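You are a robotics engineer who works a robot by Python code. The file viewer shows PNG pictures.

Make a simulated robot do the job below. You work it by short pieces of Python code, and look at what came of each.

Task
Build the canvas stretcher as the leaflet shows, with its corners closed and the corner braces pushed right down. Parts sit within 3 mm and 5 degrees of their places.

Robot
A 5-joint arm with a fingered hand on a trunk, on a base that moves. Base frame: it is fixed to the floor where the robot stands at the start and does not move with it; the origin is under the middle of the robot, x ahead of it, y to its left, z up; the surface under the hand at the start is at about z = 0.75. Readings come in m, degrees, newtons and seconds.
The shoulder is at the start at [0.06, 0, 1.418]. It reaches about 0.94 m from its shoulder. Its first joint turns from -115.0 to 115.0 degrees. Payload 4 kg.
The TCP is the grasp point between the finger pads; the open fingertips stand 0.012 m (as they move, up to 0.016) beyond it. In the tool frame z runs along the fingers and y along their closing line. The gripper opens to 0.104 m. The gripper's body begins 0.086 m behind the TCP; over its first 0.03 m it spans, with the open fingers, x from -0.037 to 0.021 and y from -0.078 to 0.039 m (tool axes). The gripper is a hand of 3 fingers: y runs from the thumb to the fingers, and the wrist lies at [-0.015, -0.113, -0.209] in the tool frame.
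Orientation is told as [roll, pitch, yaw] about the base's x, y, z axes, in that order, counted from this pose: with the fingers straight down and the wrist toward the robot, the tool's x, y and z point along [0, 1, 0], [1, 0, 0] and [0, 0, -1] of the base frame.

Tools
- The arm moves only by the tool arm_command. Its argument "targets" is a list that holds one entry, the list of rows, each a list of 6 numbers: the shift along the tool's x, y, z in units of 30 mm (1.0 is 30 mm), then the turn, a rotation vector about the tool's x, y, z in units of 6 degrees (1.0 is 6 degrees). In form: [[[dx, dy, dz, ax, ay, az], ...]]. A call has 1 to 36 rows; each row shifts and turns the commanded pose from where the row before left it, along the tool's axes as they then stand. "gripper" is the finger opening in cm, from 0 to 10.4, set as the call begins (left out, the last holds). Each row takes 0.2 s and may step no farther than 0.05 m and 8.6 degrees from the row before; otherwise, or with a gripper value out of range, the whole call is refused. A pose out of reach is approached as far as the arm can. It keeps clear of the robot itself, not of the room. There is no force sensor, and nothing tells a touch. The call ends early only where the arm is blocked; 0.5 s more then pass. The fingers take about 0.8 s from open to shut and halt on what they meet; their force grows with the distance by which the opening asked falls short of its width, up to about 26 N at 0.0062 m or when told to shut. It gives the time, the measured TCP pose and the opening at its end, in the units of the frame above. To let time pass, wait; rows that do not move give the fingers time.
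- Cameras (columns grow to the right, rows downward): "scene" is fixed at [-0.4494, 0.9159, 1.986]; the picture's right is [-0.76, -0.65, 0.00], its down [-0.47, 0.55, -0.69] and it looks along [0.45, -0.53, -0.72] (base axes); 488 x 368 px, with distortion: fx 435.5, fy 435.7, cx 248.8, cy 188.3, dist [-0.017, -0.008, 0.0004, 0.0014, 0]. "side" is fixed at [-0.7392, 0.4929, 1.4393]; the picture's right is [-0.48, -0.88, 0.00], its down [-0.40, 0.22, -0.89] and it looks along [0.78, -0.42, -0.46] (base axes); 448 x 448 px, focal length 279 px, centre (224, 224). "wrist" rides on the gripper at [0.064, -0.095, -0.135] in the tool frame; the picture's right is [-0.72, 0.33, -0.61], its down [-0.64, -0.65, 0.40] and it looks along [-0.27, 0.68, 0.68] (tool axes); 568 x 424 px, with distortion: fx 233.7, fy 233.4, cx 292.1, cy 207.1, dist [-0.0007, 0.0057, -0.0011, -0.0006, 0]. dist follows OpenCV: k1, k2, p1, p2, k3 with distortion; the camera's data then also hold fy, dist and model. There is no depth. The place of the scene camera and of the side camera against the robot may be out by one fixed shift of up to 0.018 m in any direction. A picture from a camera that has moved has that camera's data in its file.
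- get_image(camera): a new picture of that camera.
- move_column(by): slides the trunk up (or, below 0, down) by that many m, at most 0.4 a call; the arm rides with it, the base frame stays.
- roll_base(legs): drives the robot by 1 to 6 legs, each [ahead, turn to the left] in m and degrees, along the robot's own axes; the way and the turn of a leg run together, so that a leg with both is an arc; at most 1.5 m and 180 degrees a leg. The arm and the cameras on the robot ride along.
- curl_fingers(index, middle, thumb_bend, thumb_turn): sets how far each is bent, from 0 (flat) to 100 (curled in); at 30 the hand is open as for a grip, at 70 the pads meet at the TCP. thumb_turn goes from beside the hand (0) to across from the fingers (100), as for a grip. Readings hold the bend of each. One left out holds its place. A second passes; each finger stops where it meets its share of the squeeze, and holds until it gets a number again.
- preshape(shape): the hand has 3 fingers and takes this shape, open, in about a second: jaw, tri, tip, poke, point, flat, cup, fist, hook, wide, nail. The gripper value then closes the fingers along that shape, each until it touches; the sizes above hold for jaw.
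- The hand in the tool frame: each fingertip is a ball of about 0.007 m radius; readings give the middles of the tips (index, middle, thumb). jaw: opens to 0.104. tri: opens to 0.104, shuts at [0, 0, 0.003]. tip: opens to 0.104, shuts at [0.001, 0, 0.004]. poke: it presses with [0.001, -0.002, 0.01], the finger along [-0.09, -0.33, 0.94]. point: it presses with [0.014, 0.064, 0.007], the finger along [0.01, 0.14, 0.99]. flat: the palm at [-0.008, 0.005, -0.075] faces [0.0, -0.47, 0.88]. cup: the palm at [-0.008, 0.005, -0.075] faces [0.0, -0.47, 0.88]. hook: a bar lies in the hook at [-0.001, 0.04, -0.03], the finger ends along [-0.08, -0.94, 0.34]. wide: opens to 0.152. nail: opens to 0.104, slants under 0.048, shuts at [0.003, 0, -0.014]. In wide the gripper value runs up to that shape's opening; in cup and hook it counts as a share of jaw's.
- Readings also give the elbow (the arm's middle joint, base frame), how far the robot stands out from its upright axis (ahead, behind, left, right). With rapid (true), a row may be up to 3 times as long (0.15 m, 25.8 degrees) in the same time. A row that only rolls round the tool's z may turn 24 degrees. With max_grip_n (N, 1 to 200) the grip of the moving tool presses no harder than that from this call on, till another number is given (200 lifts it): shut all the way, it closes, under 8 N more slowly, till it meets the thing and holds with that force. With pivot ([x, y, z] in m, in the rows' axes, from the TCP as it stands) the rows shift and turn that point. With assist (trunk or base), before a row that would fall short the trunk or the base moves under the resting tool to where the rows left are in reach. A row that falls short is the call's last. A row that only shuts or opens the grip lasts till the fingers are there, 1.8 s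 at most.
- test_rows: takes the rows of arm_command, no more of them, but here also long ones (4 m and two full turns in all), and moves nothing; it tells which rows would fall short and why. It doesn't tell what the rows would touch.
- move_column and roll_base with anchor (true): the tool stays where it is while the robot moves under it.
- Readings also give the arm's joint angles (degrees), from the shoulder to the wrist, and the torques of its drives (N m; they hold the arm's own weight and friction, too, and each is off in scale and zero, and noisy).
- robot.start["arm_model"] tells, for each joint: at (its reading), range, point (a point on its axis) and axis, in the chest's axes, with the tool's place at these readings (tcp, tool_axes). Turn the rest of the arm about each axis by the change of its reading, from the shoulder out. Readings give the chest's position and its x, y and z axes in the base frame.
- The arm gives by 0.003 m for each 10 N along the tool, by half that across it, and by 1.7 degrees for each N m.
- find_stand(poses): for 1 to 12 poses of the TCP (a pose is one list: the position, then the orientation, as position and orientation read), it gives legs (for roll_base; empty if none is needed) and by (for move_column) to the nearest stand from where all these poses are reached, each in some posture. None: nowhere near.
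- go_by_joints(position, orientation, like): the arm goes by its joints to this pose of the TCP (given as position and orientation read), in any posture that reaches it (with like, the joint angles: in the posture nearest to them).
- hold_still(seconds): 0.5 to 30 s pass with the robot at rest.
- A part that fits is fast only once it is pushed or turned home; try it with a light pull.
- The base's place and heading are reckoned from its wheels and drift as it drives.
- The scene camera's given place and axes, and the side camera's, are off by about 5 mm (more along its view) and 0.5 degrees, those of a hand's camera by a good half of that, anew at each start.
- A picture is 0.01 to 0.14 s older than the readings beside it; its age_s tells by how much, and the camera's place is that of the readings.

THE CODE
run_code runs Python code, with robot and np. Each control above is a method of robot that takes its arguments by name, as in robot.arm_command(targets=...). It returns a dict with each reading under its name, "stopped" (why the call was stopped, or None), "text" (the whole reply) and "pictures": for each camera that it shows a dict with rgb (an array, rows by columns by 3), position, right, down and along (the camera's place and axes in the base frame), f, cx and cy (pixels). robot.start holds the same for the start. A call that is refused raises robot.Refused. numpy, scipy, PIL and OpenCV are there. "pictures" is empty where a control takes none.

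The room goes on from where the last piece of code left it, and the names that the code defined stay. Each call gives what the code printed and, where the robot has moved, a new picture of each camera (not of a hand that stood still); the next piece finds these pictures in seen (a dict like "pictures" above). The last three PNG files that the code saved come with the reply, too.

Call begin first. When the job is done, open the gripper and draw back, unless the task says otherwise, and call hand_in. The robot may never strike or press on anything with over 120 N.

Request:
begin()

```text
The code runs in /workdir/runs/start0.
clock: 0.0
position: [0.3092, -0.1412, 0.9546]
orientation: [2.6, -28.2, -35.1]
gripper_width: 0.1035
shape: jaw
bend: [30.0, 30.0, 30.0, 97.0]
fingertips: [[0.0063, 0.0589, 0.0037], [-0.0107, 0.0595, 0.0032], [-0.0006, -0.0589, 0.0016]]
joint angles: [32.7, 96.5, 0.0, 133.4, 0.0, -115.2, 2.6]
joint torques: [-0.39, -12.75, -0.44, 4.03, 0.0, -1.0, 0.04]
elbow: [0.3396, -0.1798, 1.3436]
trunk travel left (down, up): [-0.931, 0.059]
robot x, y, heading: [0.0002, -0.0007, 0.2]
stands out: [0.424, 0.286, 0.326, 0.326]
chest position: [-0.0008, -0.0002, 1.4174]
chest axes: [[1.0, 0.0, 0.0], [0.0, 1.0, 0.0], [0.0, 0.0, 1.0]]
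at 0 s; pictures: scene, wrist, side
```

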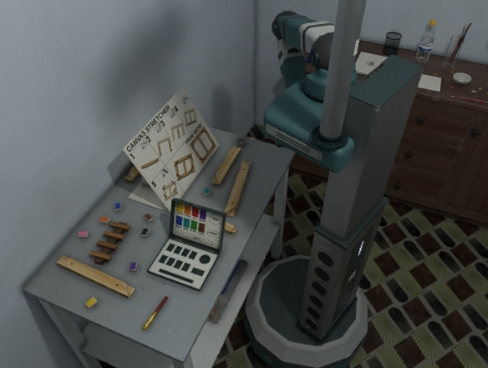

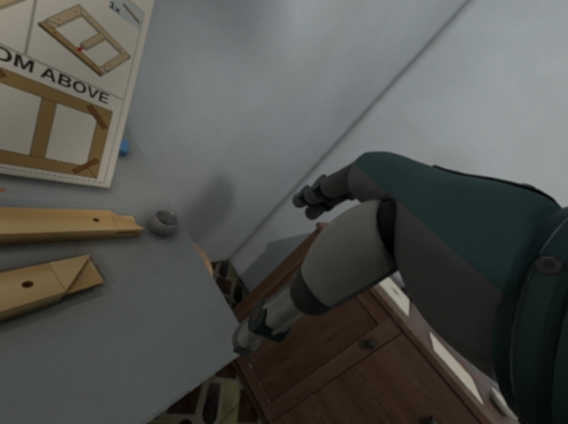

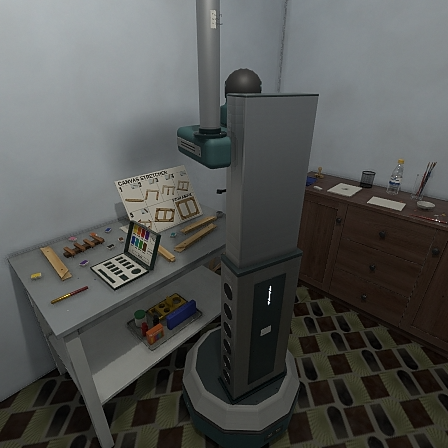

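```python
import numpy as np, cv2, json
from PIL import Image
s=robot.start
for k,v in s.items():
    if k not in('pictures',): print(k, v)
for c,p in s['pictures'].items():
    print(c,{k:(v if k!='rgb' else v.shape) for k,v in p.items()})
def up(rgb,name,box=None,sc=3):
    im=Image.fromarray(rgb)
    if box: im=im.crop(box)
    im=im.resize((int(im.width*sc),int(im.height*sc)),Image.LANCZOS); im.save(name)
up(s['pictures']['scene']['rgb'],'a.png',(10,70,310,368),4)
up(s['pictures']['side']['rgb'],'b.png',(0,150,250,370),5)
up(s['pictures']['wrist']['rgb'],'c.png',None,2)
```

```text
stopped None
text clock: 0.0
position: [0.3092, -0.1412, 0.9546]
orientation: [2.6, -28.2, -35.1]
gripper_width: 0.1035
shape: jaw
bend: [30.0, 30.0, 30.0, 97.0]
fingertips: [[0.0063, 0.0589, 0.0037], [-0.0107, 0.0595, 0.0032], [-0.0006, -0.0589, 0.0016]]
joint angles: [32.7, 96.5, 0.0, 133.4, 0.0, -115.2, 2.6]
joint torques: [-0.39, -12.75, -0.44, 4.03, 0.0, -1.0, 0.04]
elbow: [0.3396, -0.1798, 1.3436]
trunk travel left (down, up): [-0.931, 0.059]
robot x, y, heading: [0.0002, -0.0007, 0.2]
stands out: [0.424, 0.286, 0.326, 0.326]
chest position: [-0.0008, -0.0002, 1.4174]
chest axes: [[1.0, 0.0, 0.0], [0.0, 1.0, 0.0], [0.0, 0.0, 1.0]]
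clock 0.0
position [0.3092, -0.1412, 0.9546]
orientation [2.6, -28.2, -35.1]
gripper_width 0.1035
shape jaw
bend [30.0, 30.0, 30.0, 97.0]
fingertips [[0.0063, 0.0589, 0.0037], [-0.0107, 0.0595, 0.0032], [-0.0006, -0.0589, 0.0016]]
joint angles [32.7, 96.5, 0.0, 133.4, 0.0, -115.2, 2.6]
joint torques [-0.39, -12.75, -0.44, 4.03, 0.0, -1.0, 0.04]
elbow [0.3396, -0.1798, 1.3436]
trunk travel left (down, up) [-0.931, 0.059]
robot x, y, heading [0.0002, -0.0007, 0.2]
stands out [0.424, 0.286, 0.326, 0.326]
chest position [-0.0008, -0.0002, 1.4174]
chest axes [[1.0, 0.0, 0.0], [0.0, 1.0, 0.0], [0.0, 0.0, 1.0]]
arm_model {'at': [32.75, 96.52, 0.0, 133.4, 0.0, -115.17, 2.57], 'range': [[-112.0, 112.0], [-18.0, 155.0], [0.0, 0.0], [2.0, 147.0], [0.0, 0.0], [-115.0, 115.0], [-172.0, 172.0]], 'point': [[0.06, 0.0, -0.0999], [0.06, 0.0, 0.0001], [0.145, -0.0547, -0.0115], [0.34, -0.1801, -0.0756], [0.2872, -0.1462, -0.1772], [0.1321, -0.0464, -0.3325], [0.1855, -0.0808, -0.3618]], 'axis': [[0.0, 0.0, -1.0], [0.5409, 0.8411, 0.0], [0.0, 0.0, 0.0], [0.5409, 0.8411, 0.0], [0.0, 0.0, 0.0], [0.5409, 0.8411, 0.0], [0.7638, -0.4913, -0.4186]], 'slides': [False, False, False, False, False, False, False], 'tcp': [0.3087, -0.1402, -0.4625], 'tool_axes': [[0.5562, 0.8301, 0.0408], [0.7212, -0.5064, 0.4727], [0.413, -0.2335, -0.8803]]}
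scene {'position': array([-0.4494,  0.9159,  1.986 ]), 'right': array([-0.7581, -0.6521,  0.    ]), 'down': array([-0.4694,  0.5457, -0.6941]), 'along': array([ 0.4526, -0.5263, -0.7198]), 'f': 435.5, 'cx': 248.8, 'cy': 188.3, 'fy': 435.7, 'dist': array([-0.017 , -0.008 ,  0.0004,  0.0014,  0.    ]), 'model': 'radial', 'age_s': 0.023, 'rgb': (368, 488, 3)}
wrist {'position': array([ 0.2197, -0.0076,  1.033 ]), 'right': array([-0.4182, -0.6188,  0.665 ]), 'down': array([-0.6604, -0.2955, -0.6903]), 'along': array([ 0.6236, -0.7279, -0.2851]), 'f': 233.7, 'cx': 292.1, 'cy': 207.1, 'fy': 233.4, 'dist': array([-0.0007,  0.0057, -0.0011, -0.0006,  0.    ]), 'model': 'radial', 'age_s': 0.038, 'rgb': (424, 568, 3)}
side {'position': array([-0.7392,  0.4929,  1.4393]), 'right': array([-0.4772, -0.8788,  0.    ]), 'down': array([-0.4039,  0.2193, -0.8882]), 'along': array([ 0.7805, -0.4238, -0.4595]), 'f': 279.0, 'cx': 224.0, 'cy': 224.0, 'age_s': 0.033, 'rgb': (448, 448, 3)}
at 0 s; pictures: a.png, b.png, c.png
```

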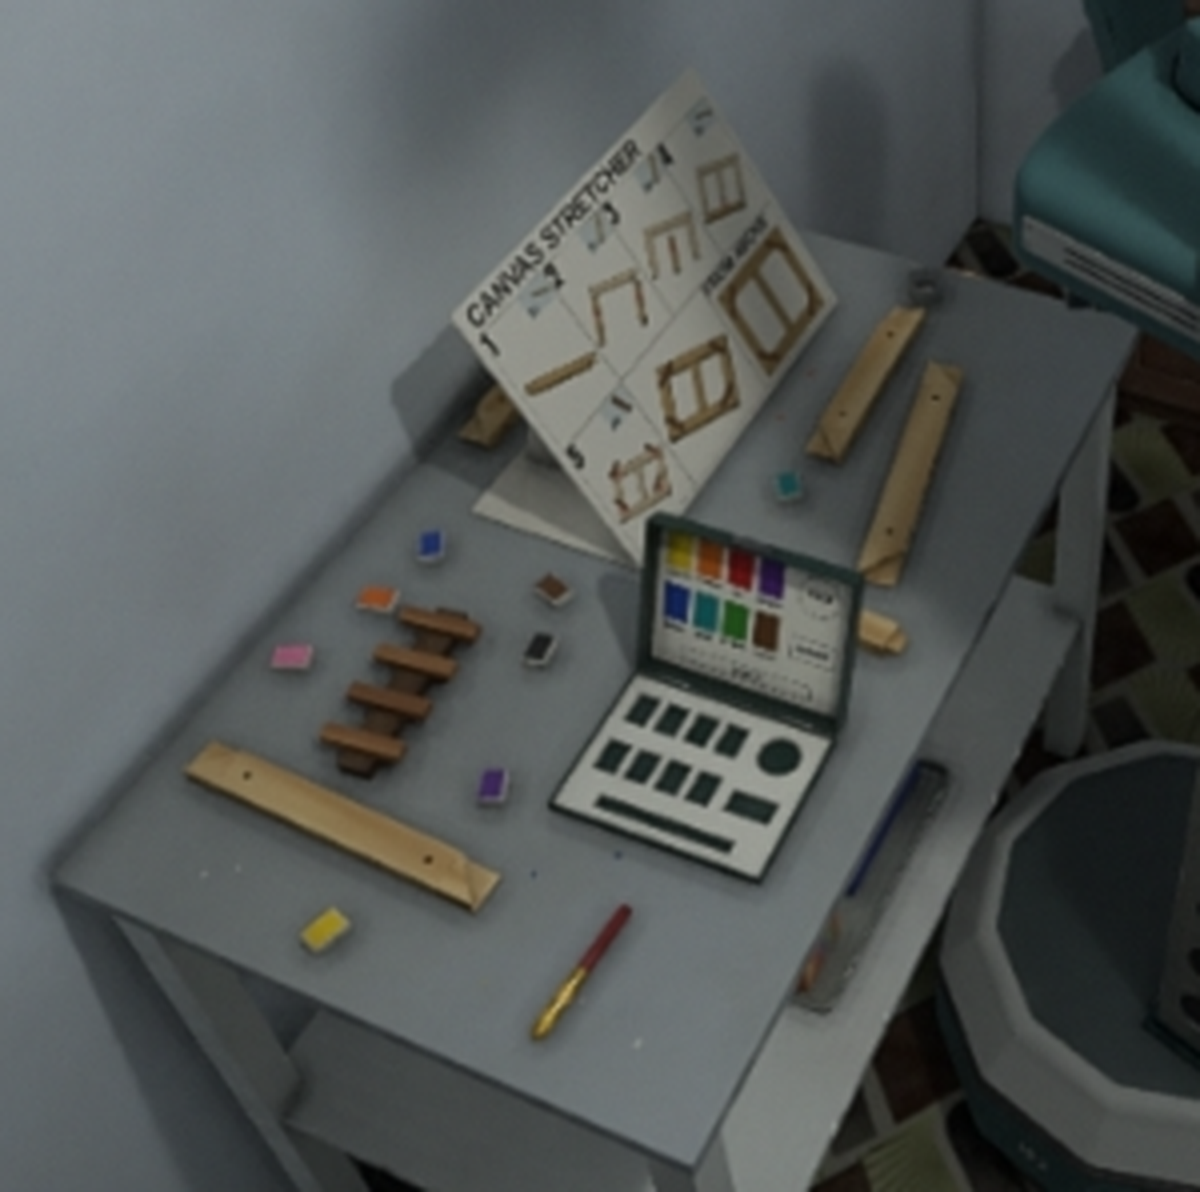

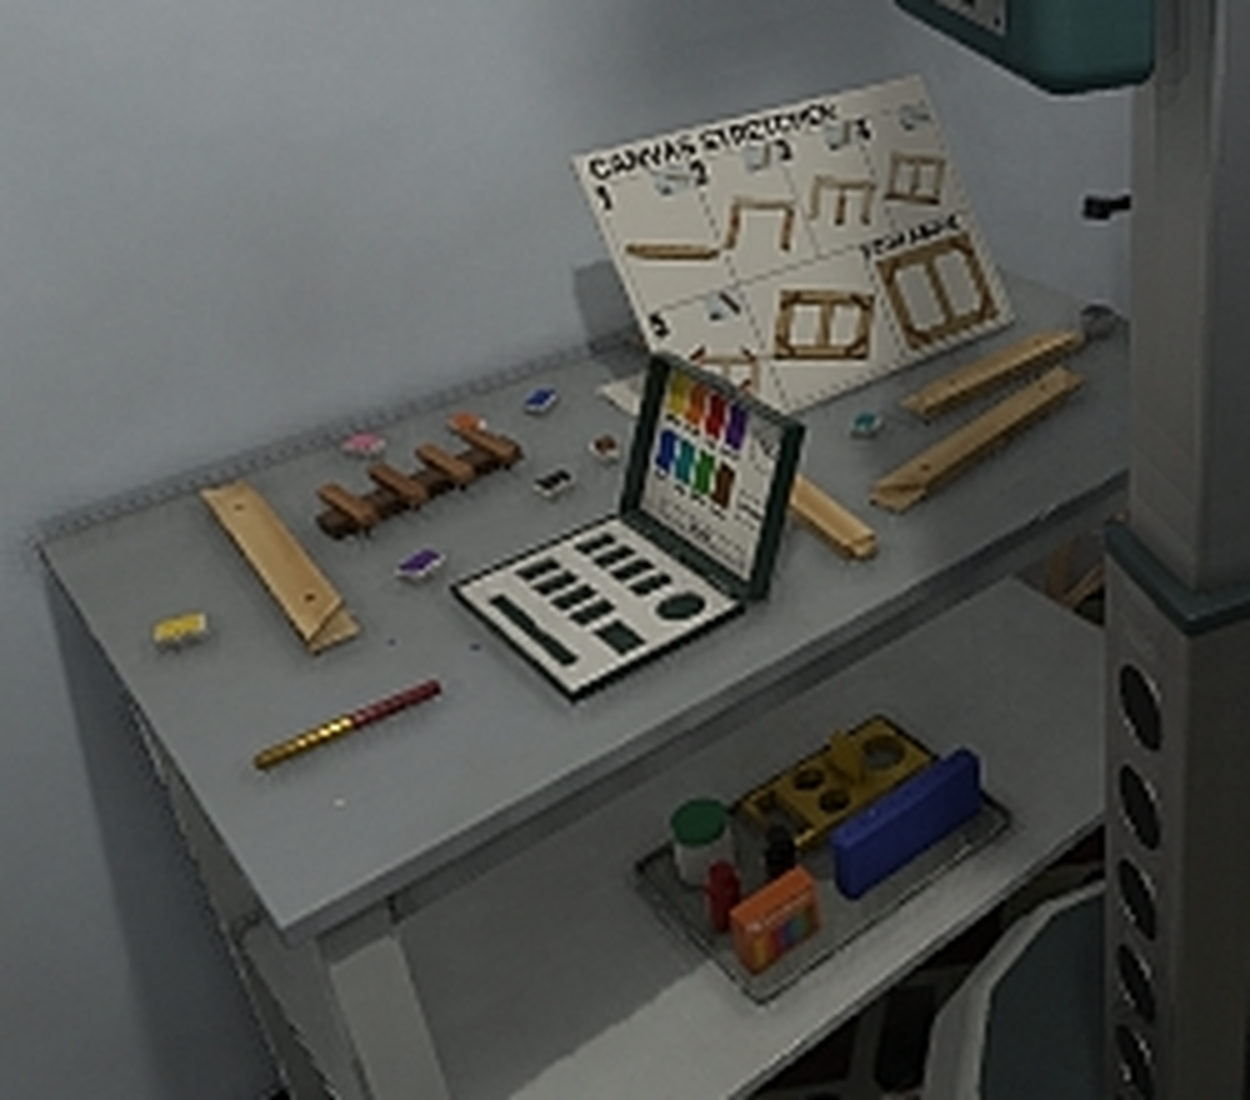

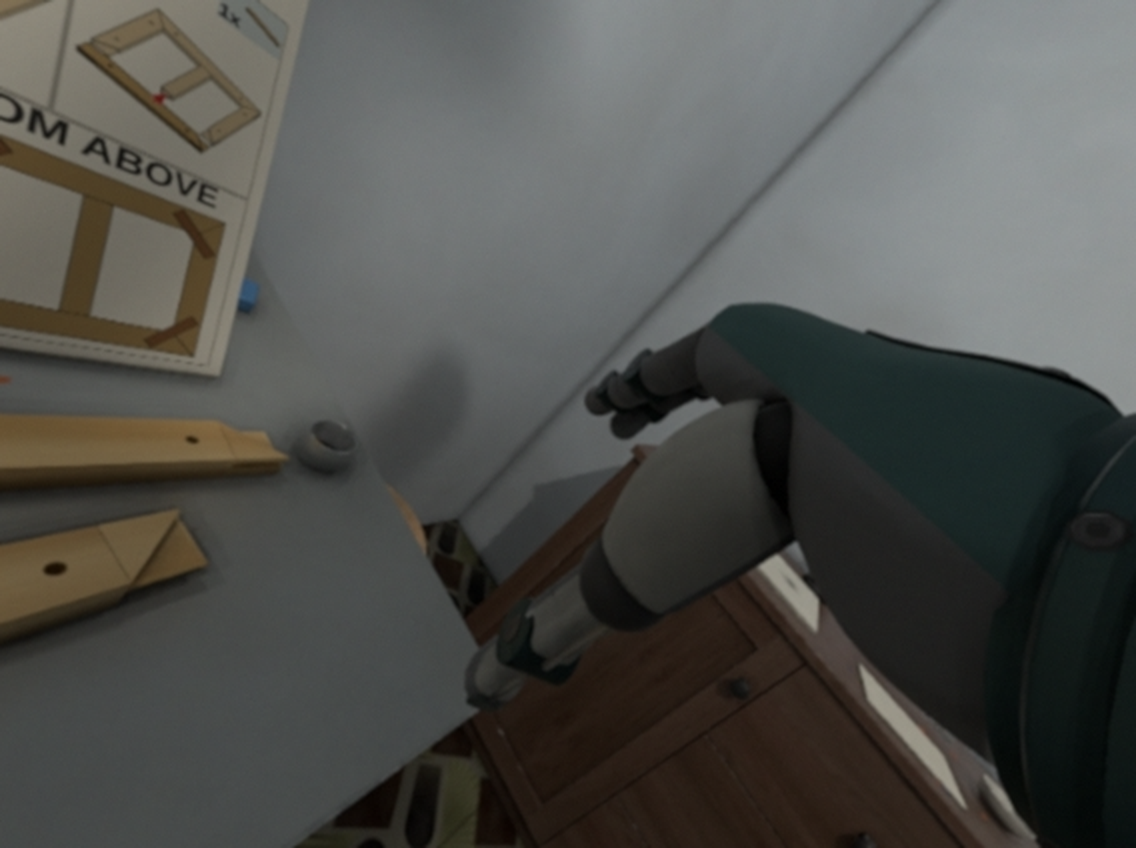

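```python
from scipy.spatial.transform import Rotation as Rot
from scipy.optimize import least_squares
np.set_printoptions(precision=4,suppress=True,linewidth=160)
def camK(p):
    return np.array([[p['f'],0,p['cx']],[0,p.get('fy',p['f']),p['cy']],[0,0,1.]]), np.array(p.get('dist',np.zeros(5)),float)
def camR(p): return np.array([p['right'],p['down'],p['along']],float)
def proj(p,P):
    P=np.atleast_2d(np.array(P,float)); K,d=camK(p)
    Q=(P-p['position'])@camR(p).T
    z=Q[:,2]; zz=np.where(z>1e-4,z,1e-4)
    x=Q[:,0]/zz; y=Q[:,1]/zz; r2=np.minimum(x*x+y*y,9)
    rad=1+d[0]*r2+d[1]*r2*r2
    xd=x*rad+2*d[2]*x*y+d[3]*(r2+2*x*x); yd=y*rad+d[2]*(r2+2*y*y)+2*d[3]*x*y
    uv=np.c_[K[0,0]*xd+K[0,2],K[1,1]*yd+K[1,2]]
    uv[(z<=1e-4)|(x*x+y*y>4)]=-1000
    return uv
def ray(p,uv):
    K,d=camK(p); uv=np.array(uv,float).reshape(-1,1,2)
    n=cv2.undistortPoints(uv,K,d).reshape(-1,2)
    D=np.c_[n,np.ones(len(n))]@camR(p)
    return D/np.linalg.norm(D,axis=1)[:,None]
def back(p,uv,z):
    D=ray(p,uv); t=(z-p['position'][2])/D[:,2]
    return p['position']+D*t[:,None]
def tri(obs):
    A=np.zeros((3,3));b=np.zeros(3)
    for p,uv in obs:
        d=ray(p,uv)[0]; M=np.eye(3)-np.outer(d,d); A+=M; b+=M@p['position']
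    X=np.linalg.solve(A,b)
    return X,[np.round(proj(p,X)[0]-np.array(uv),1) for p,uv in obs]
def ortho(p,xr,yr,z,res=0.001,name=None,grid=0.05,gain=1.0):
    # picture up = +x, picture left = +y
    xs=np.arange(xr[1],xr[0],-res); ys=np.arange(yr[1],yr[0],-res)
    X,Y=np.meshgrid(xs,ys,indexing='ij')
    uv=proj(p,np.c_[X.ravel(),Y.ravel(),np.full(X.size,z)]).astype(np.float32)
    im=cv2.remap(p['rgb'],uv[:,0].reshape(X.shape),uv[:,1].reshape(X.shape),cv2.INTER_CUBIC)
    im=np.clip(im.astype(float)*gain,0,255).astype(np.uint8)
    if grid:
        ov=im.copy()
        for x in np.arange(np.ceil(xr[0]/grid),np.floor(xr[1]/grid)+1)*grid:
            r=int(round((xr[1]-x)/res)); cv2.line(ov,(0,r),(im.shape[1],r),(0,255,255),1); cv2.putText(im,'%.2f'%x,(2,r-2),0,0.4,(255,255,0),1);cv2.putText(ov,'%.2f'%x,(2,r-2),0,0.4,(255,255,0),1)
        for y in np.arange(np.ceil(yr[0]/grid),np.floor(yr[1]/grid)+1)*grid:
            c=int(round((yr[1]-y)/res)); cv2.line(ov,(c,0),(c,im.shape[0]),(0,255,255),1); cv2.putText(im,'%.2f'%y,(c+2,12),0,0.4,(255,255,0),1);cv2.putText(ov,'%.2f'%y,(c+2,12),0,0.4,(255,255,0),1)
        im=cv2.addWeighted(im,0.75,ov,0.25,0)
    if name: Image.fromarray(im).save(name)
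    return im
P0=s['pictures']
ortho(P0['scene'],(0.1,0.9),(-0.5,0.95),0.75,0.001,'a.png',0.1,1.4)
ortho(P0['side'],(0.1,0.9),(-0.5,0.95),0.75,0.001,'b.png',0.1,1.4)
ortho(P0['wrist'],(0.1,0.9),(-0.5,0.95),0.75,0.001,'c.png',0.1,1.4)
```

```text
at 0 s; pictures: a.png, b.png, c.png
```

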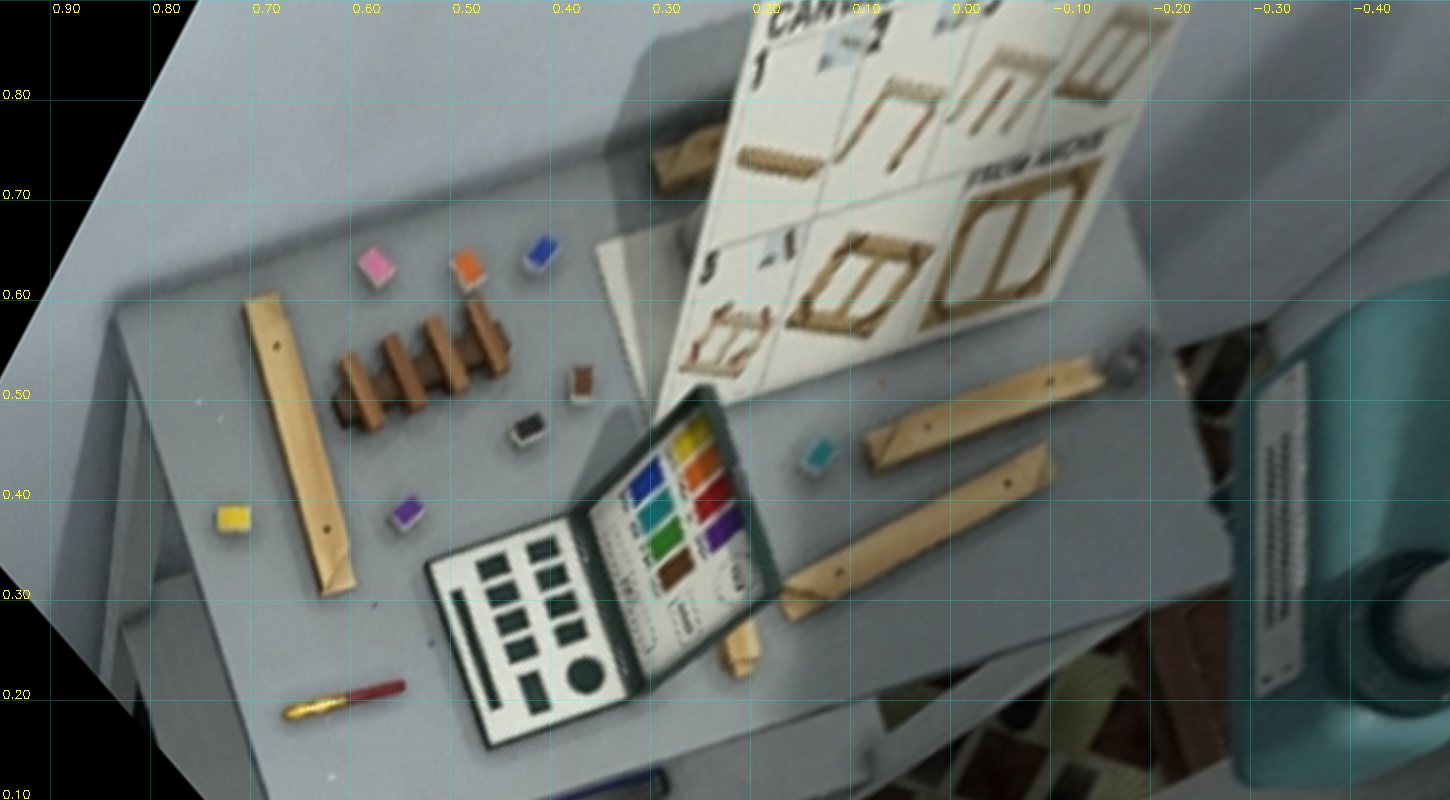

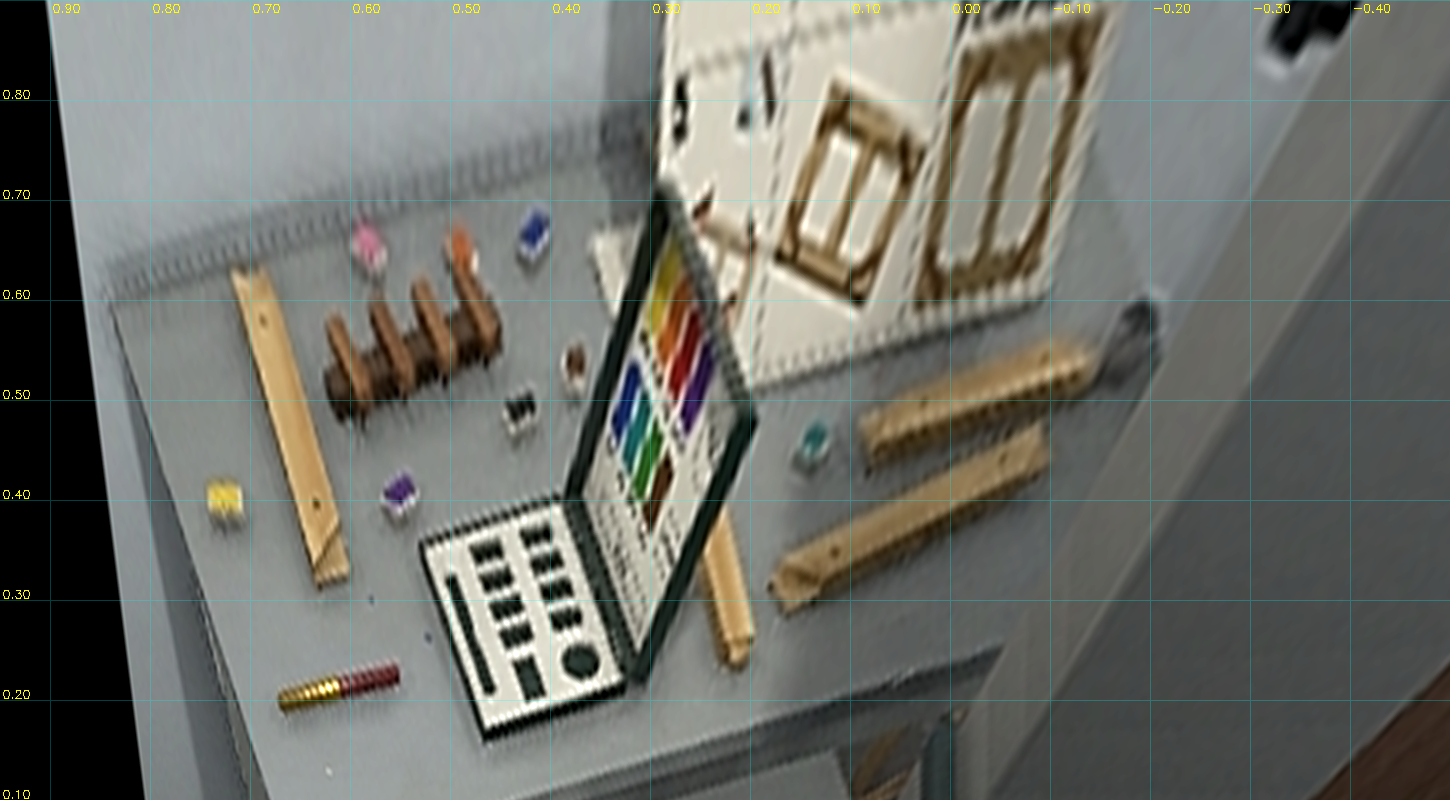

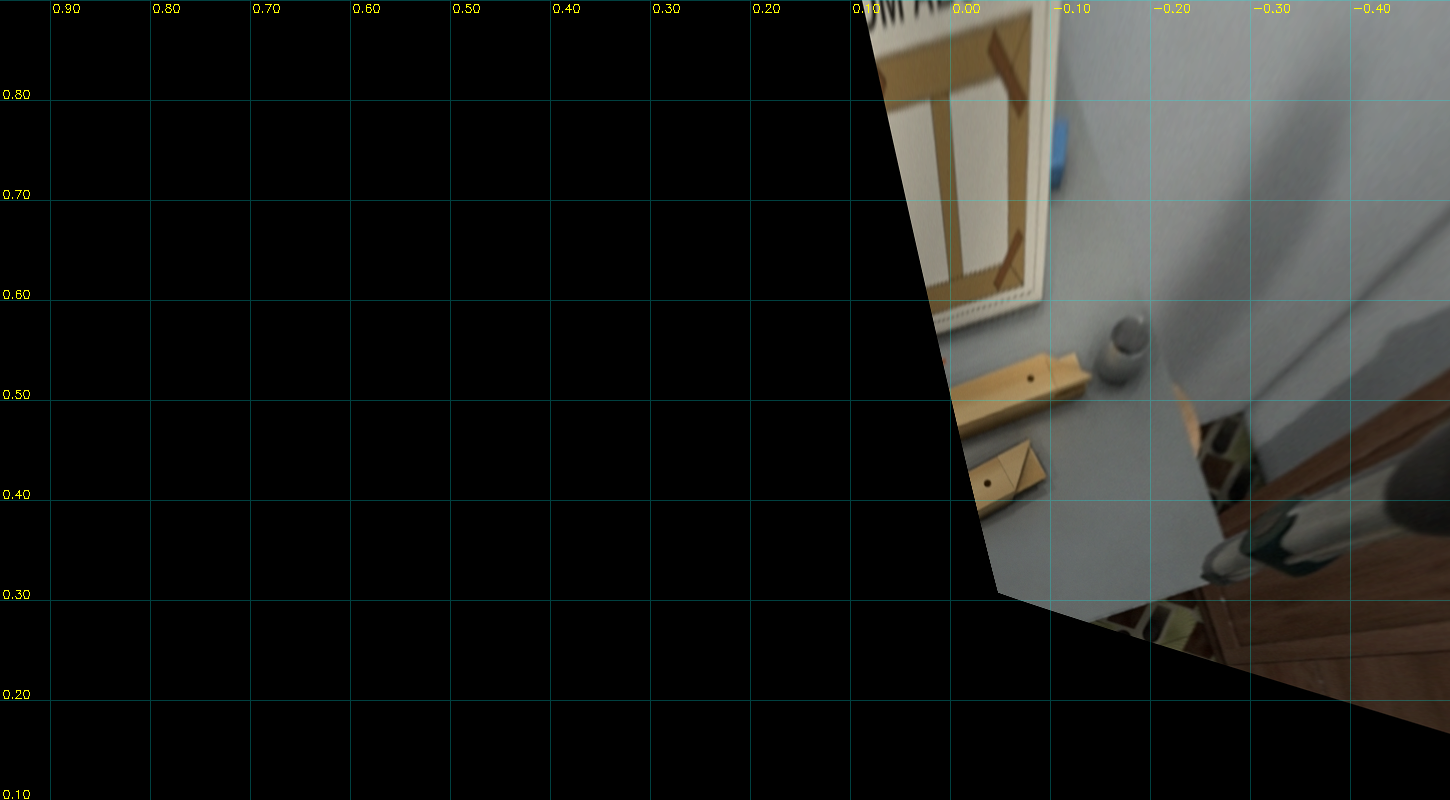

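```python
S,D_=P0['scene'],P0['side']
def sc_(u,v): return (10+u/4-0.375,70+v/4-0.375)
def sd_(u,v): return (u/5-0.4,150+v/5-0.4)
pts={'lf TL':(sc_(450,320),sd_(570,155)),'lf TR':(sc_(693,68),sd_(920,75)),'lf BR':(sc_(838,305),sd_(1015,320)),
'lid TL':(sc_(650,513),sd_(655,352)),'lid TR':(sc_(865,573),sd_(805,425)),'box FR':(sc_(760,882),sd_(575,700)),'box FL':(sc_(548,805),sd_(450,590)),
'tab FL':(sc_(693,1168),sd_(283,925)),'tab BL':(sc_(52,875),sd_(38,540)),'hole1':(sc_(247,775),sd_(240,507)),'hole2':(sc_(428,859),sd_(310,597)),'hole3':(sc_(890,531),sd_(925,468)),
'spot':(sc_(638,1043),sd_(340,802))}
for k,(a,b) in pts.items(): print(k,*tri([(S,a),(D_,b)]))
am=s['arm_model']
AT=np.array(am['at']);PT=np.array(am['point']);AX=np.array(am['axis'])
TCP0=np.array(am['tcp']);R0=Rot.from_matrix(np.array(am['tool_axes']).T).as_matrix()
RNG=np.array(am['range'])
J=[0,1,3,5,6]
def fk_chest(q):
    R=np.eye(3);t=np.zeros(3);pts=[]
    for i in J:
        a=AX[i]/np.linalg.norm(AX[i]); Ri=Rot.from_rotvec(a*np.radians(q[i]-AT[i])).as_matrix()
        pts.append(R@PT[i]+t)
        t=t+R@(PT[i]-Ri@PT[i]); R=R@Ri
    return R@TCP0+t,R@R0,pts
RB=np.array([[0,1,0],[1,0,0],[0,0,-1.]]).T
def o2R(o): return Rot.from_euler('xyz',o,degrees=True).as_matrix()@RB
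def R2o(R): return Rot.from_matrix(R@RB.T).as_euler('xyz',degrees=True)
print(o2R(s['orientation']).T, R0.T)
p,R,pp=fk_chest(AT); print(R.T@(pp[3]-p), R.T@AX[6], R.T@(PT[6]-p))
for q in ([0,0,0,0,0,0,0],[0,90,0,0,0,0,0],[0,90,0,90,0,0,0]):
    p,R,pp=fk_chest(np.array(q,float)); print(q,p,R2o(R),np.array(pp))
```

```text
lf TL [0.6001 0.3509 1.0216] [array([ 0.2, -0.3]), array([-0.2,  0.1])]
lf TR [ 0.7274 -0.0466  1.0165] [array([-0.2,  0.4]), array([ 0.2, -0.3])]
lf BR [ 0.5817 -0.0864  0.7629] [array([-0.1,  0.1]), array([ 0.1, -0.1])]
lid TL [0.3962 0.3315 0.9048] [array([-0.3,  0.7]), array([ 0.4, -0.5])]
lid TR [0.2176 0.2562 0.8994] [array([-0. ,  0.1]), array([ 0.1, -0.1])]
box FR [0.1454 0.465  0.7617] [array([ 0. , -0.1]), array([-0.,  0.])]
box FL [0.3262 0.5306 0.7666] [array([-0. ,  0.1]), array([ 0. , -0.1])]
tab FL [0.0213 0.6558 0.7571] [array([ 0.2, -0.9]), array([-0.7,  0.7])]
tab BL [0.5819 0.8347 0.7608] [array([-0. ,  0.1]), array([ 0. , -0.1])]
hole1 [0.5338 0.6789 0.7742] [array([-0.1,  0.2]), array([ 0.1, -0.2])]
hole2 [0.3546 0.6287 0.7752] [array([ 0.1, -0.1]), array([-0.1,  0.1])]
hole3 [0.3126 0.1268 0.7725] [array([-0.1,  0.3]), array([ 0.2, -0.2])]
spot [0.1195 0.6198 0.7574] [array([ 0., -0.]), array([-0.,  0.])]
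[[ 0.5569  0.8296  0.04  ]
 [ 0.721  -0.5068  0.4726]
 [ 0.4123 -0.2343 -0.8804]] [[ 0.5562  0.8301  0.0408]
 [ 0.7212 -0.5064  0.4727]
 [ 0.413  -0.2335 -0.8803]]
[-0.0151 -0.1134 -0.2093] [-0.0001  0.6018  0.7987] [-0.0151 -0.0713 -0.1534]
[0, 0, 0, 0, 0, 0, 0] [0.0953 0.015  0.9294] [ 179.9994  -36.9938 -179.9909] [[ 0.06    0.     -0.0999]
 [ 0.06    0.      0.0001]
 [ 0.0974 -0.      0.3395]
 [ 0.06   -0.      0.694 ]
 [ 0.06   -0.0001  0.764 ]]
[0, 90, 0, 0, 0, 0, 0] [ 0.9893  0.0151 -0.0352] [  0.0054 -53.0062   0.0007] [[ 0.06    0.     -0.0999]
 [ 0.06    0.      0.0001]
 [ 0.3994  0.     -0.0373]
 [ 0.7539  0.      0.0001]
 [ 0.8239 -0.      0.0001]]
[0, 90, 0, 90, 0, 0, 0] [ 0.4014  0.0151 -0.6272] [-0.0006 36.9938  0.0019] [[ 0.06    0.     -0.0999]
 [ 0.06    0.      0.0001]
 [ 0.3994  0.     -0.0373]
 [ 0.4368  0.     -0.3918]
 [ 0.4368 -0.     -0.4618]]
at 0 s; pictures: none, as the robot has not moved
```

```python
WT=np.array([-0.0151,-0.1134,-0.2093]); AT_=np.array([0,0.6018,0.7987])
L1=np.hypot(0.3394,0.0374); L2=np.hypot(0.3545,0.0374); O1=np.degrees(np.arctan2(0.0374,0.3394)); O2=np.degrees(np.arctan2(0.0374,0.3545))
Rz=lambda a:Rot.from_euler('z',a,degrees=True).as_matrix()
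Ry=lambda a:Rot.from_euler('y',a,degrees=True).as_matrix()
Rx=lambda a:Rot.from_euler('x',a,degrees=True).as_matrix()
RZ0=fk_chest(np.zeros(7))[1]
def Rof(az,beta,roll): return Rz(az)@Ry(beta)@Rz(roll)@RZ0
print(Rof(-AT[0],AT[1]+AT[3]+AT[5],AT[6])-R0)
last=s
def chest(r=None):
    r=r or last
    return np.array(r['chest position']),np.array(r['chest axes']).T
def pose(r=None):
    r=r or last
    return np.array(r['position']),o2R(r['orientation'])
def shoulder(r=None):
    c,A=chest(r); return c+A@np.array([0.06,0,0])
def heading(r=None):
    c,A=chest(r); return np.degrees(np.arctan2(A[1,0],A[0,0]))
def wrap(a): return (a+180)%360-180
def solve_az(p,beta,roll,sh=None):
    sh=shoulder() if sh is None else sh
    off=-Rof(0,beta,roll)@WT
    d=p-sh; r=np.hypot(d[0],d[1])
    return np.degrees(np.arctan2(d[1],d[0])-np.arcsin(np.clip(off[1]/r,-1,1)))
def joints_of(p,az,beta,roll,sh=None,hd=None):
    sh=shoulder() if sh is None else sh; hd=heading() if hd is None else hd
    W=p+Rof(az,beta,roll)@WT-sh
    r=W[0]*np.cos(np.radians(az))+W[1]*np.sin(np.radians(az)); z=W[2]
    d=np.hypot(r,z); c=(d*d-L1*L1-L2*L2)/(2*L1*L2)
    if abs(c)>1: return None
    e=np.arccos(c); a1=np.arctan2(r,z)-np.arctan2(L2*np.sin(e),L1+L2*np.cos(e))
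    q2=np.degrees(a1)-O1; q4=np.degrees(e)+O1+O2
    return np.array([-wrap(az-hd),q2,0,q4,0,beta-q2-q4,roll])
def qok(q,m=0): return q is not None and all(RNG[i,0]+m<=q[i]<=RNG[i,1]-m for i in J)
def params(r=None):
    r=r or last
    q=r['joint angles']; return -q[0]+heading(r),q[1]+q[3]+q[5],q[6]
az,be,ro=params(); print(az,be,ro, solve_az(pose()[0],be,ro), joints_of(pose()[0],az,be,ro))
CP=np.array([0.064,-0.095,-0.135])
w=P0['wrist']; p_,R_=pose(); CR=camR(w)@R_; print(R_.T@(w['position']-p_),CR)
CP=R_.T@(w['position']-p_)
def wcam(p,R):
    d=dict(P0['wrist']); d['position']=p+R@CP; M=CR@R.T; d['right'],d['down'],d['along']=M; return d
def rows_from(poses,start=None):
    p,R=start or pose(); rows=[]
    for p2,R2 in poses:
        rows.append(list(R.T@(p2-p)/0.03)+list(np.degrees(Rot.from_matrix(R.T@R2).as_rotvec())/6))
        p,R=p2,R2
    return [[float(x) for x in r] for r in rows]
LEAF=np.array([[0.600,0.351,1.022],[0.727,-0.047,1.017],[0.582,-0.086,0.76],[0.457,0.311,0.76]])
for p,be,ro in [((0.42,0.0,1.10),130,0),((0.42,0.0,1.05),130,0),((0.40,0.0,1.0),140,0),((0.42,0.0,1.0),150,0),((0.40,0.05,0.98),150,-30),((0.40,0.05,0.98),150,30)]:
    p=np.array(p); az=solve_az(p,be,ro); c=wcam(p,Rof(az,be,ro)); print(p,be,ro,joints_of(p,az,be,ro),c['position'],c['along'],np.round(proj(c,LEAF)).tolist())
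```

```text
[[ 0.0001 -0.0001  0.    ]
 [-0.0001 -0.0001  0.    ]
 [ 0.0001 -0.      0.    ]]
-32.7 114.7 2.6 -32.75700755936417 [  32.7      96.3908    0.      133.2626    0.     -114.9533    2.6   ]
[ 0.0641 -0.0952 -0.1372] [[-0.7197  0.3263 -0.6129]
 [-0.6405 -0.6526  0.4047]
 [-0.268   0.6838  0.6787]]
[0.42 0.   1.1 ] 130 0 [  2.3674  45.4473   0.     151.1158   0.     -66.5632   0.    ] [0.2991 0.0692 1.2123] [ 0.8072 -0.3016 -0.5074] [[20.0, -23.0], [301.0, 175.0], [224.0, 290.0], [-97.0, 211.0]]
[0.42 0.   1.05] 130 0 [  2.3674  57.2103   0.     145.5548   0.     -72.7651   0.    ] [0.2991 0.0692 1.1623] [ 0.8072 -0.3016 -0.5074] [[22.0, -80.0], [318.0, 159.0], [236.0, 281.0], [-105.0, 186.0]]
[0.4 0.  1. ] 140 0 [  2.5064  61.752    0.     140.6357   0.     -62.3877   0.    ] [0.3007 0.0685 1.1321] [ 0.706  -0.2992 -0.6419] [[39.0, -204.0], [363.0, 116.0], [269.0, 242.0], [-28.0, 131.0]]
[0.42 0.   1.  ] 150 0 [  2.3674  55.8691   0.     134.7416   0.     -40.6107   0.    ] [0.345  0.0673 1.1478] [ 0.5844 -0.2924 -0.7569] [[-1000.0, -1000.0], [391.0, 99.0], [282.0, 230.0], [-4.0, 120.0]]
[0.4  0.05 0.98] 150 -30 [ -9.1451  59.8473   0.     134.6367   0.     -44.484  -30.    ] [0.2857 0.0912 1.1113] [ 0.7132 -0.0506 -0.6991] [[376.0, -52.0], [449.0, 247.0], [286.0, 287.0], [176.0, 71.0]]
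[0.4  0.05 0.98] 150 30 [ -3.2559  61.8346   0.     135.7555   0.     -47.5901  30.    ] [0.3464 0.0993 1.1434] [ 0.4803 -0.2742 -0.8331] [[-1000.0, -1000.0], [377.0, 31.0], [319.0, 207.0], [50.0, 223.0]]
at 0 s; pictures: none, as the robot has not moved
```

```python
import time, pickle
LOG=[]
def brief(r=None):
    r=r or last
    print('t',r['clock'],'p',r['position'],'o',r['orientation'],'w',r['gripper_width'],'q',r['joint angles'],'base',r['robot x, y, heading'],'chz',r['chest position'][2],'stopped',r['stopped'])
def cmd(rows,**kw):
    global last
    r=robot.arm_command(targets=[rows],**kw); last=r; LOG.append({k:v for k,v in r.items() if k!='pictures'})
    if r['stopped']: print('STOPPED',r['stopped'])
    return r
def path(p1,b1,r1,step=0.025,astep=5,rstep=7,start=None):
    if start is None:
        p0,_=pose(); _,b0,r0=params()
    else: p0,b0,r0=start
    p1=np.array(p1,float)
    a0=solve_az(p0,b0,r0); a1=solve_az(p1,b1,r1)
    n=int(max(1,np.ceil(np.linalg.norm(p1-p0)/step),np.ceil((abs(b1-b0)+abs(wrap(a1-a0))+abs(r1-r0)*astep/rstep)/astep)))
    out=[]
    for t in np.linspace(0,1,n+1)[1:]:
        p=p0+(p1-p0)*t; b=b0+(b1-b0)*t; ro=r0+(r1-r0)*t; az=solve_az(p,b,ro)
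        q=joints_of(p,az,b,ro)
        if not qok(q,-1): raise ValueError('joint limit at %s b %.1f ro %.1f q %s'%(p,b,ro,q))
        out.append((p,Rof(az,b,ro)))
    return out
def run(poses,**kw):
    for i in range(0,len(poses),36):
        r=cmd(rows_from(poses[i:i+36]),**kw)
        if r['stopped']: break
    return r
def go(p,b,ro,step=0.025,**kw):
    r=run(path(p,b,ro,step),**kw); brief(); return r
SH={}
def snap(name=None,cam='wrist'):
    global last
    r=robot.get_image(camera=cam); pic=r['pictures'][cam]
    if 'position' in r: last=r
    pic['rd']={k:v for k,v in last.items() if k not in('pictures','text')}
    if name: SH[name]=pic
    return pic
ps=path((0.40,-0.06,1.03),130,-15)
print(robot.test_rows(targets=[rows_from(ps)])['text'])
go((0.40,-0.06,1.03),130,-15)
print(last['text'], last['pictures'].keys())
pic=snap('l1'); print(last.keys()); up(pic['rgb'],'a.png',None,2.5)
```

```text
every row is in reach
fingertips at the last pose, as now bent (base frame): [[0.457, -0.052, 1.039], [0.458, -0.069, 1.041], [0.342, -0.061, 1.017]]
t 2.6 p [0.4003, -0.0584, 1.0301] o [-11.7, -11.7, 1.4] w 0.1035 q [10.8, 62.2, 0.0, 145.0, 0.0, -77.2, -15.0] base [0.0002, -0.0007, 0.2] chz 1.4173 stopped None
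clock: 2.6
position: [0.4003, -0.0584, 1.0301]
orientation: [-11.7, -11.7, 1.4]
gripper_width: 0.1035
shape: jaw
bend: [30.0, 30.0, 30.0, 97.0]
fingertips: [[0.0063, 0.0589, 0.0037], [-0.0107, 0.0595, 0.0032], [-0.0006, -0.0589, 0.0016]]
joint angles: [10.8, 62.2, 0.0, 145.0, 0.0, -77.2, -15.0]
joint torques: [-0.59, -14.01, 0.0, 1.19, -0.01, -0.83, 0.04]
elbow: [0.3722, -0.0578, 1.5481]
joints allow a turn about the tool's z of: [0.0, 0.0]
trunk travel left (down, up): [-0.931, 0.059]
robot x, y, heading: [0.0002, -0.0007, 0.2]
stands out: [0.472, 0.286, 0.326, 0.326]
chest position: [-0.0007, -0.0003, 1.4173]
chest axes: [[1.0, 0.0, -0.0001], [0.0, 1.0, 0.0001], [0.0001, -0.0001, 1.0]] dict_keys([])
dict_keys(['stopped', 'text', 'clock', 'position', 'orientation', 'gripper_width', 'shape', 'bend', 'fingertips', 'joint angles', 'joint torques', 'elbow', "joints allow a turn about the tool's z of", 'trunk travel left (down, up)', 'robot x, y, heading', 'stands out', 'chest position', 'chest axes', 'pictures'])
at 3 s; pictures: scene, wrist, side, a.png
```

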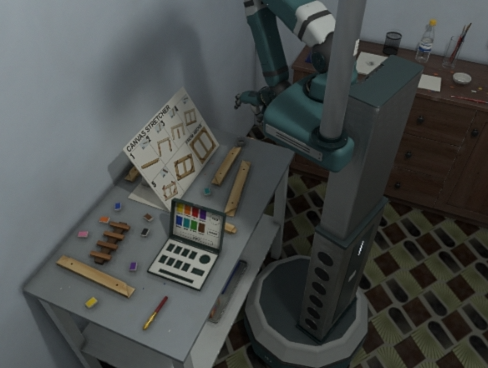

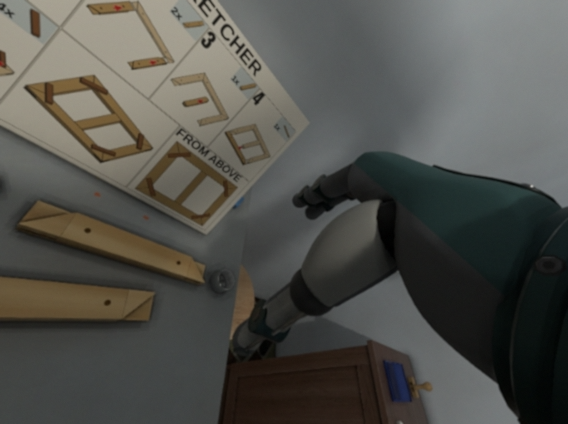

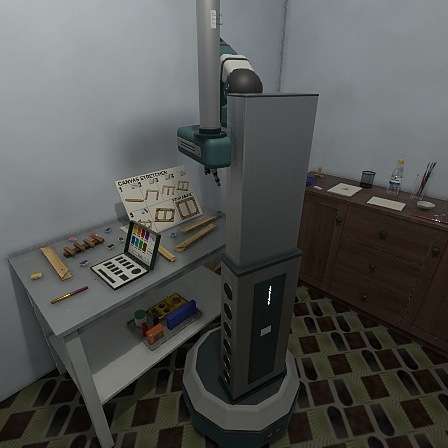

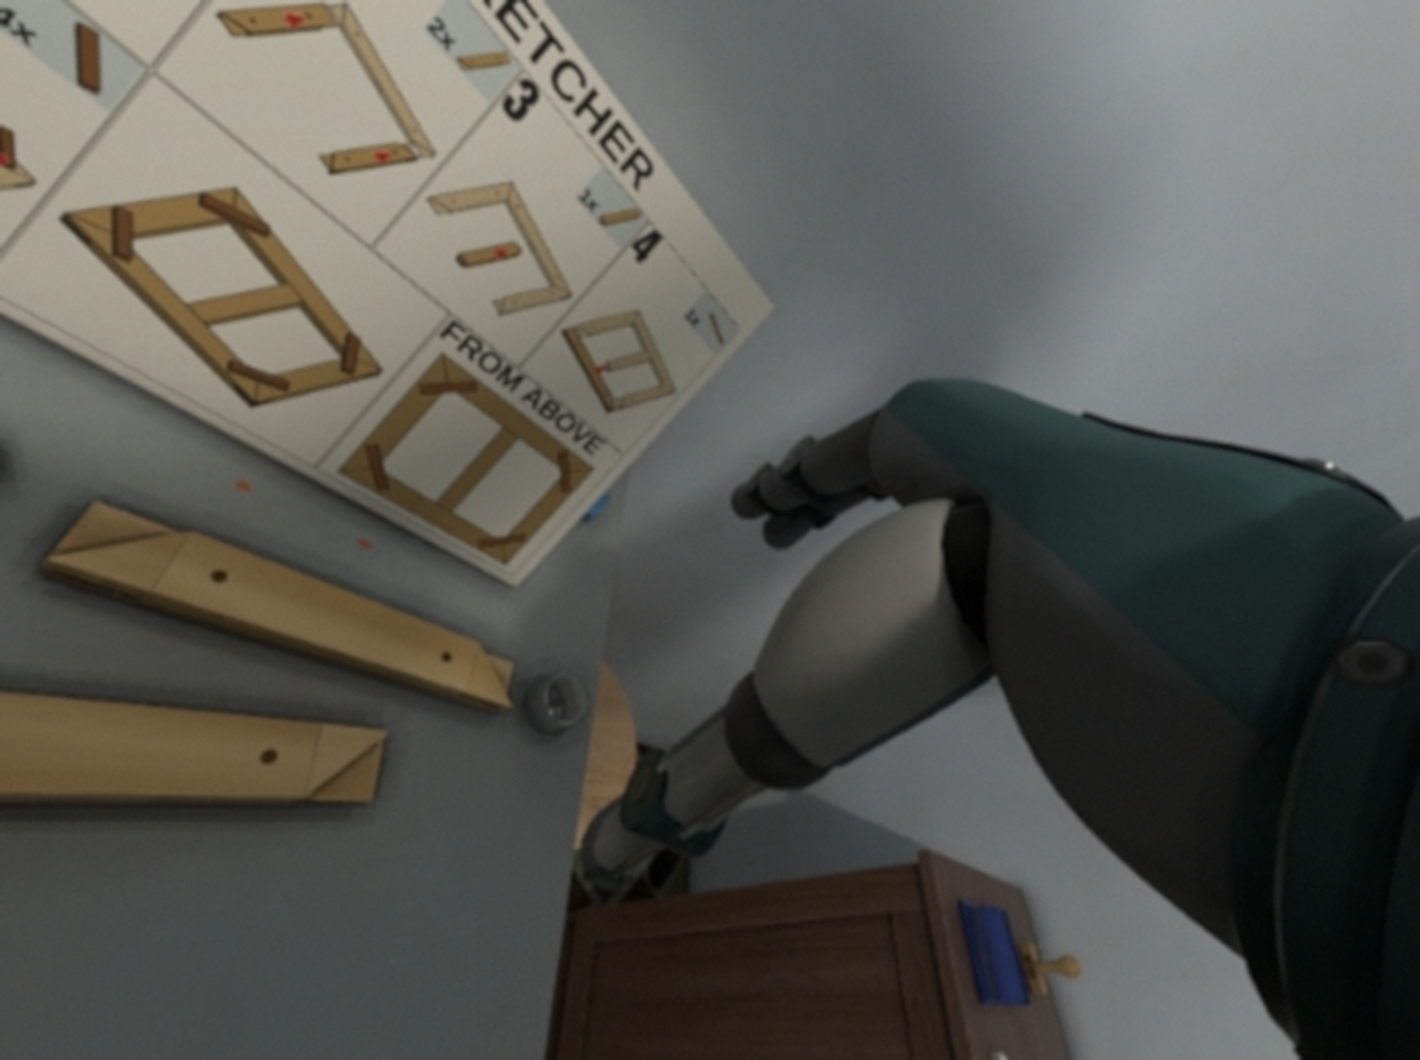

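```python
def rect(pic,O,ex,ey,w,h,res,name=None,gain=1.3):
    a=np.arange(0,w,res); b=np.arange(0,h,res); A,B=np.meshgrid(a,b)
    P=O+A.ravel()[:,None]*ex+B.ravel()[:,None]*ey
    uv=proj(pic,P).astype(np.float32)
    im=cv2.remap(pic['rgb'],uv[:,0].reshape(A.shape),uv[:,1].reshape(A.shape),cv2.INTER_CUBIC)
    im=np.clip(im*float(gain),0,255).astype(np.uint8)
    if name: Image.fromarray(im).save(name)
    return im
ex=LEAF[1]-LEAF[0]; ex/=np.linalg.norm(ex); ey=LEAF[2]-LEAF[1]; ey-=ex*(ex@ey); ey/=np.linalg.norm(ey)
go((0.50,0.10,1.0),125,-15)
pic=snap('l2'); rect(pic,LEAF[0]-0.01*ex-0.01*ey,ex,ey,0.44,0.32,0.0003,'a.png')
go((0.49,0.20,1.0),122,-15)
pic=snap('l3'); rect(pic,LEAF[0]-0.01*ex-0.01*ey,ex,ey,0.44,0.32,0.0003,'b.png')
```

```text
t 4.6 p [0.4999, 0.1002, 1.0032] o [-12.7, -16.9, 24.6] w 0.1035 q [-12.2, 66.0, 0.0, 127.5, 0.0, -68.8, -14.9] base [0.0002, -0.0007, 0.2] chz 1.4176 stopped None
t 6.0 p [0.4876, 0.1978, 0.9973] o [-13.7, -19.4, 36.7] w 0.1035 q [-24.0, 68.2, 0.0, 123.6, 0.0, -69.7, -15.2] base [0.0002, -0.0007, 0.2] chz 1.4176 stopped None
at 6 s; pictures: scene, wrist, side, a.png, b.png
```

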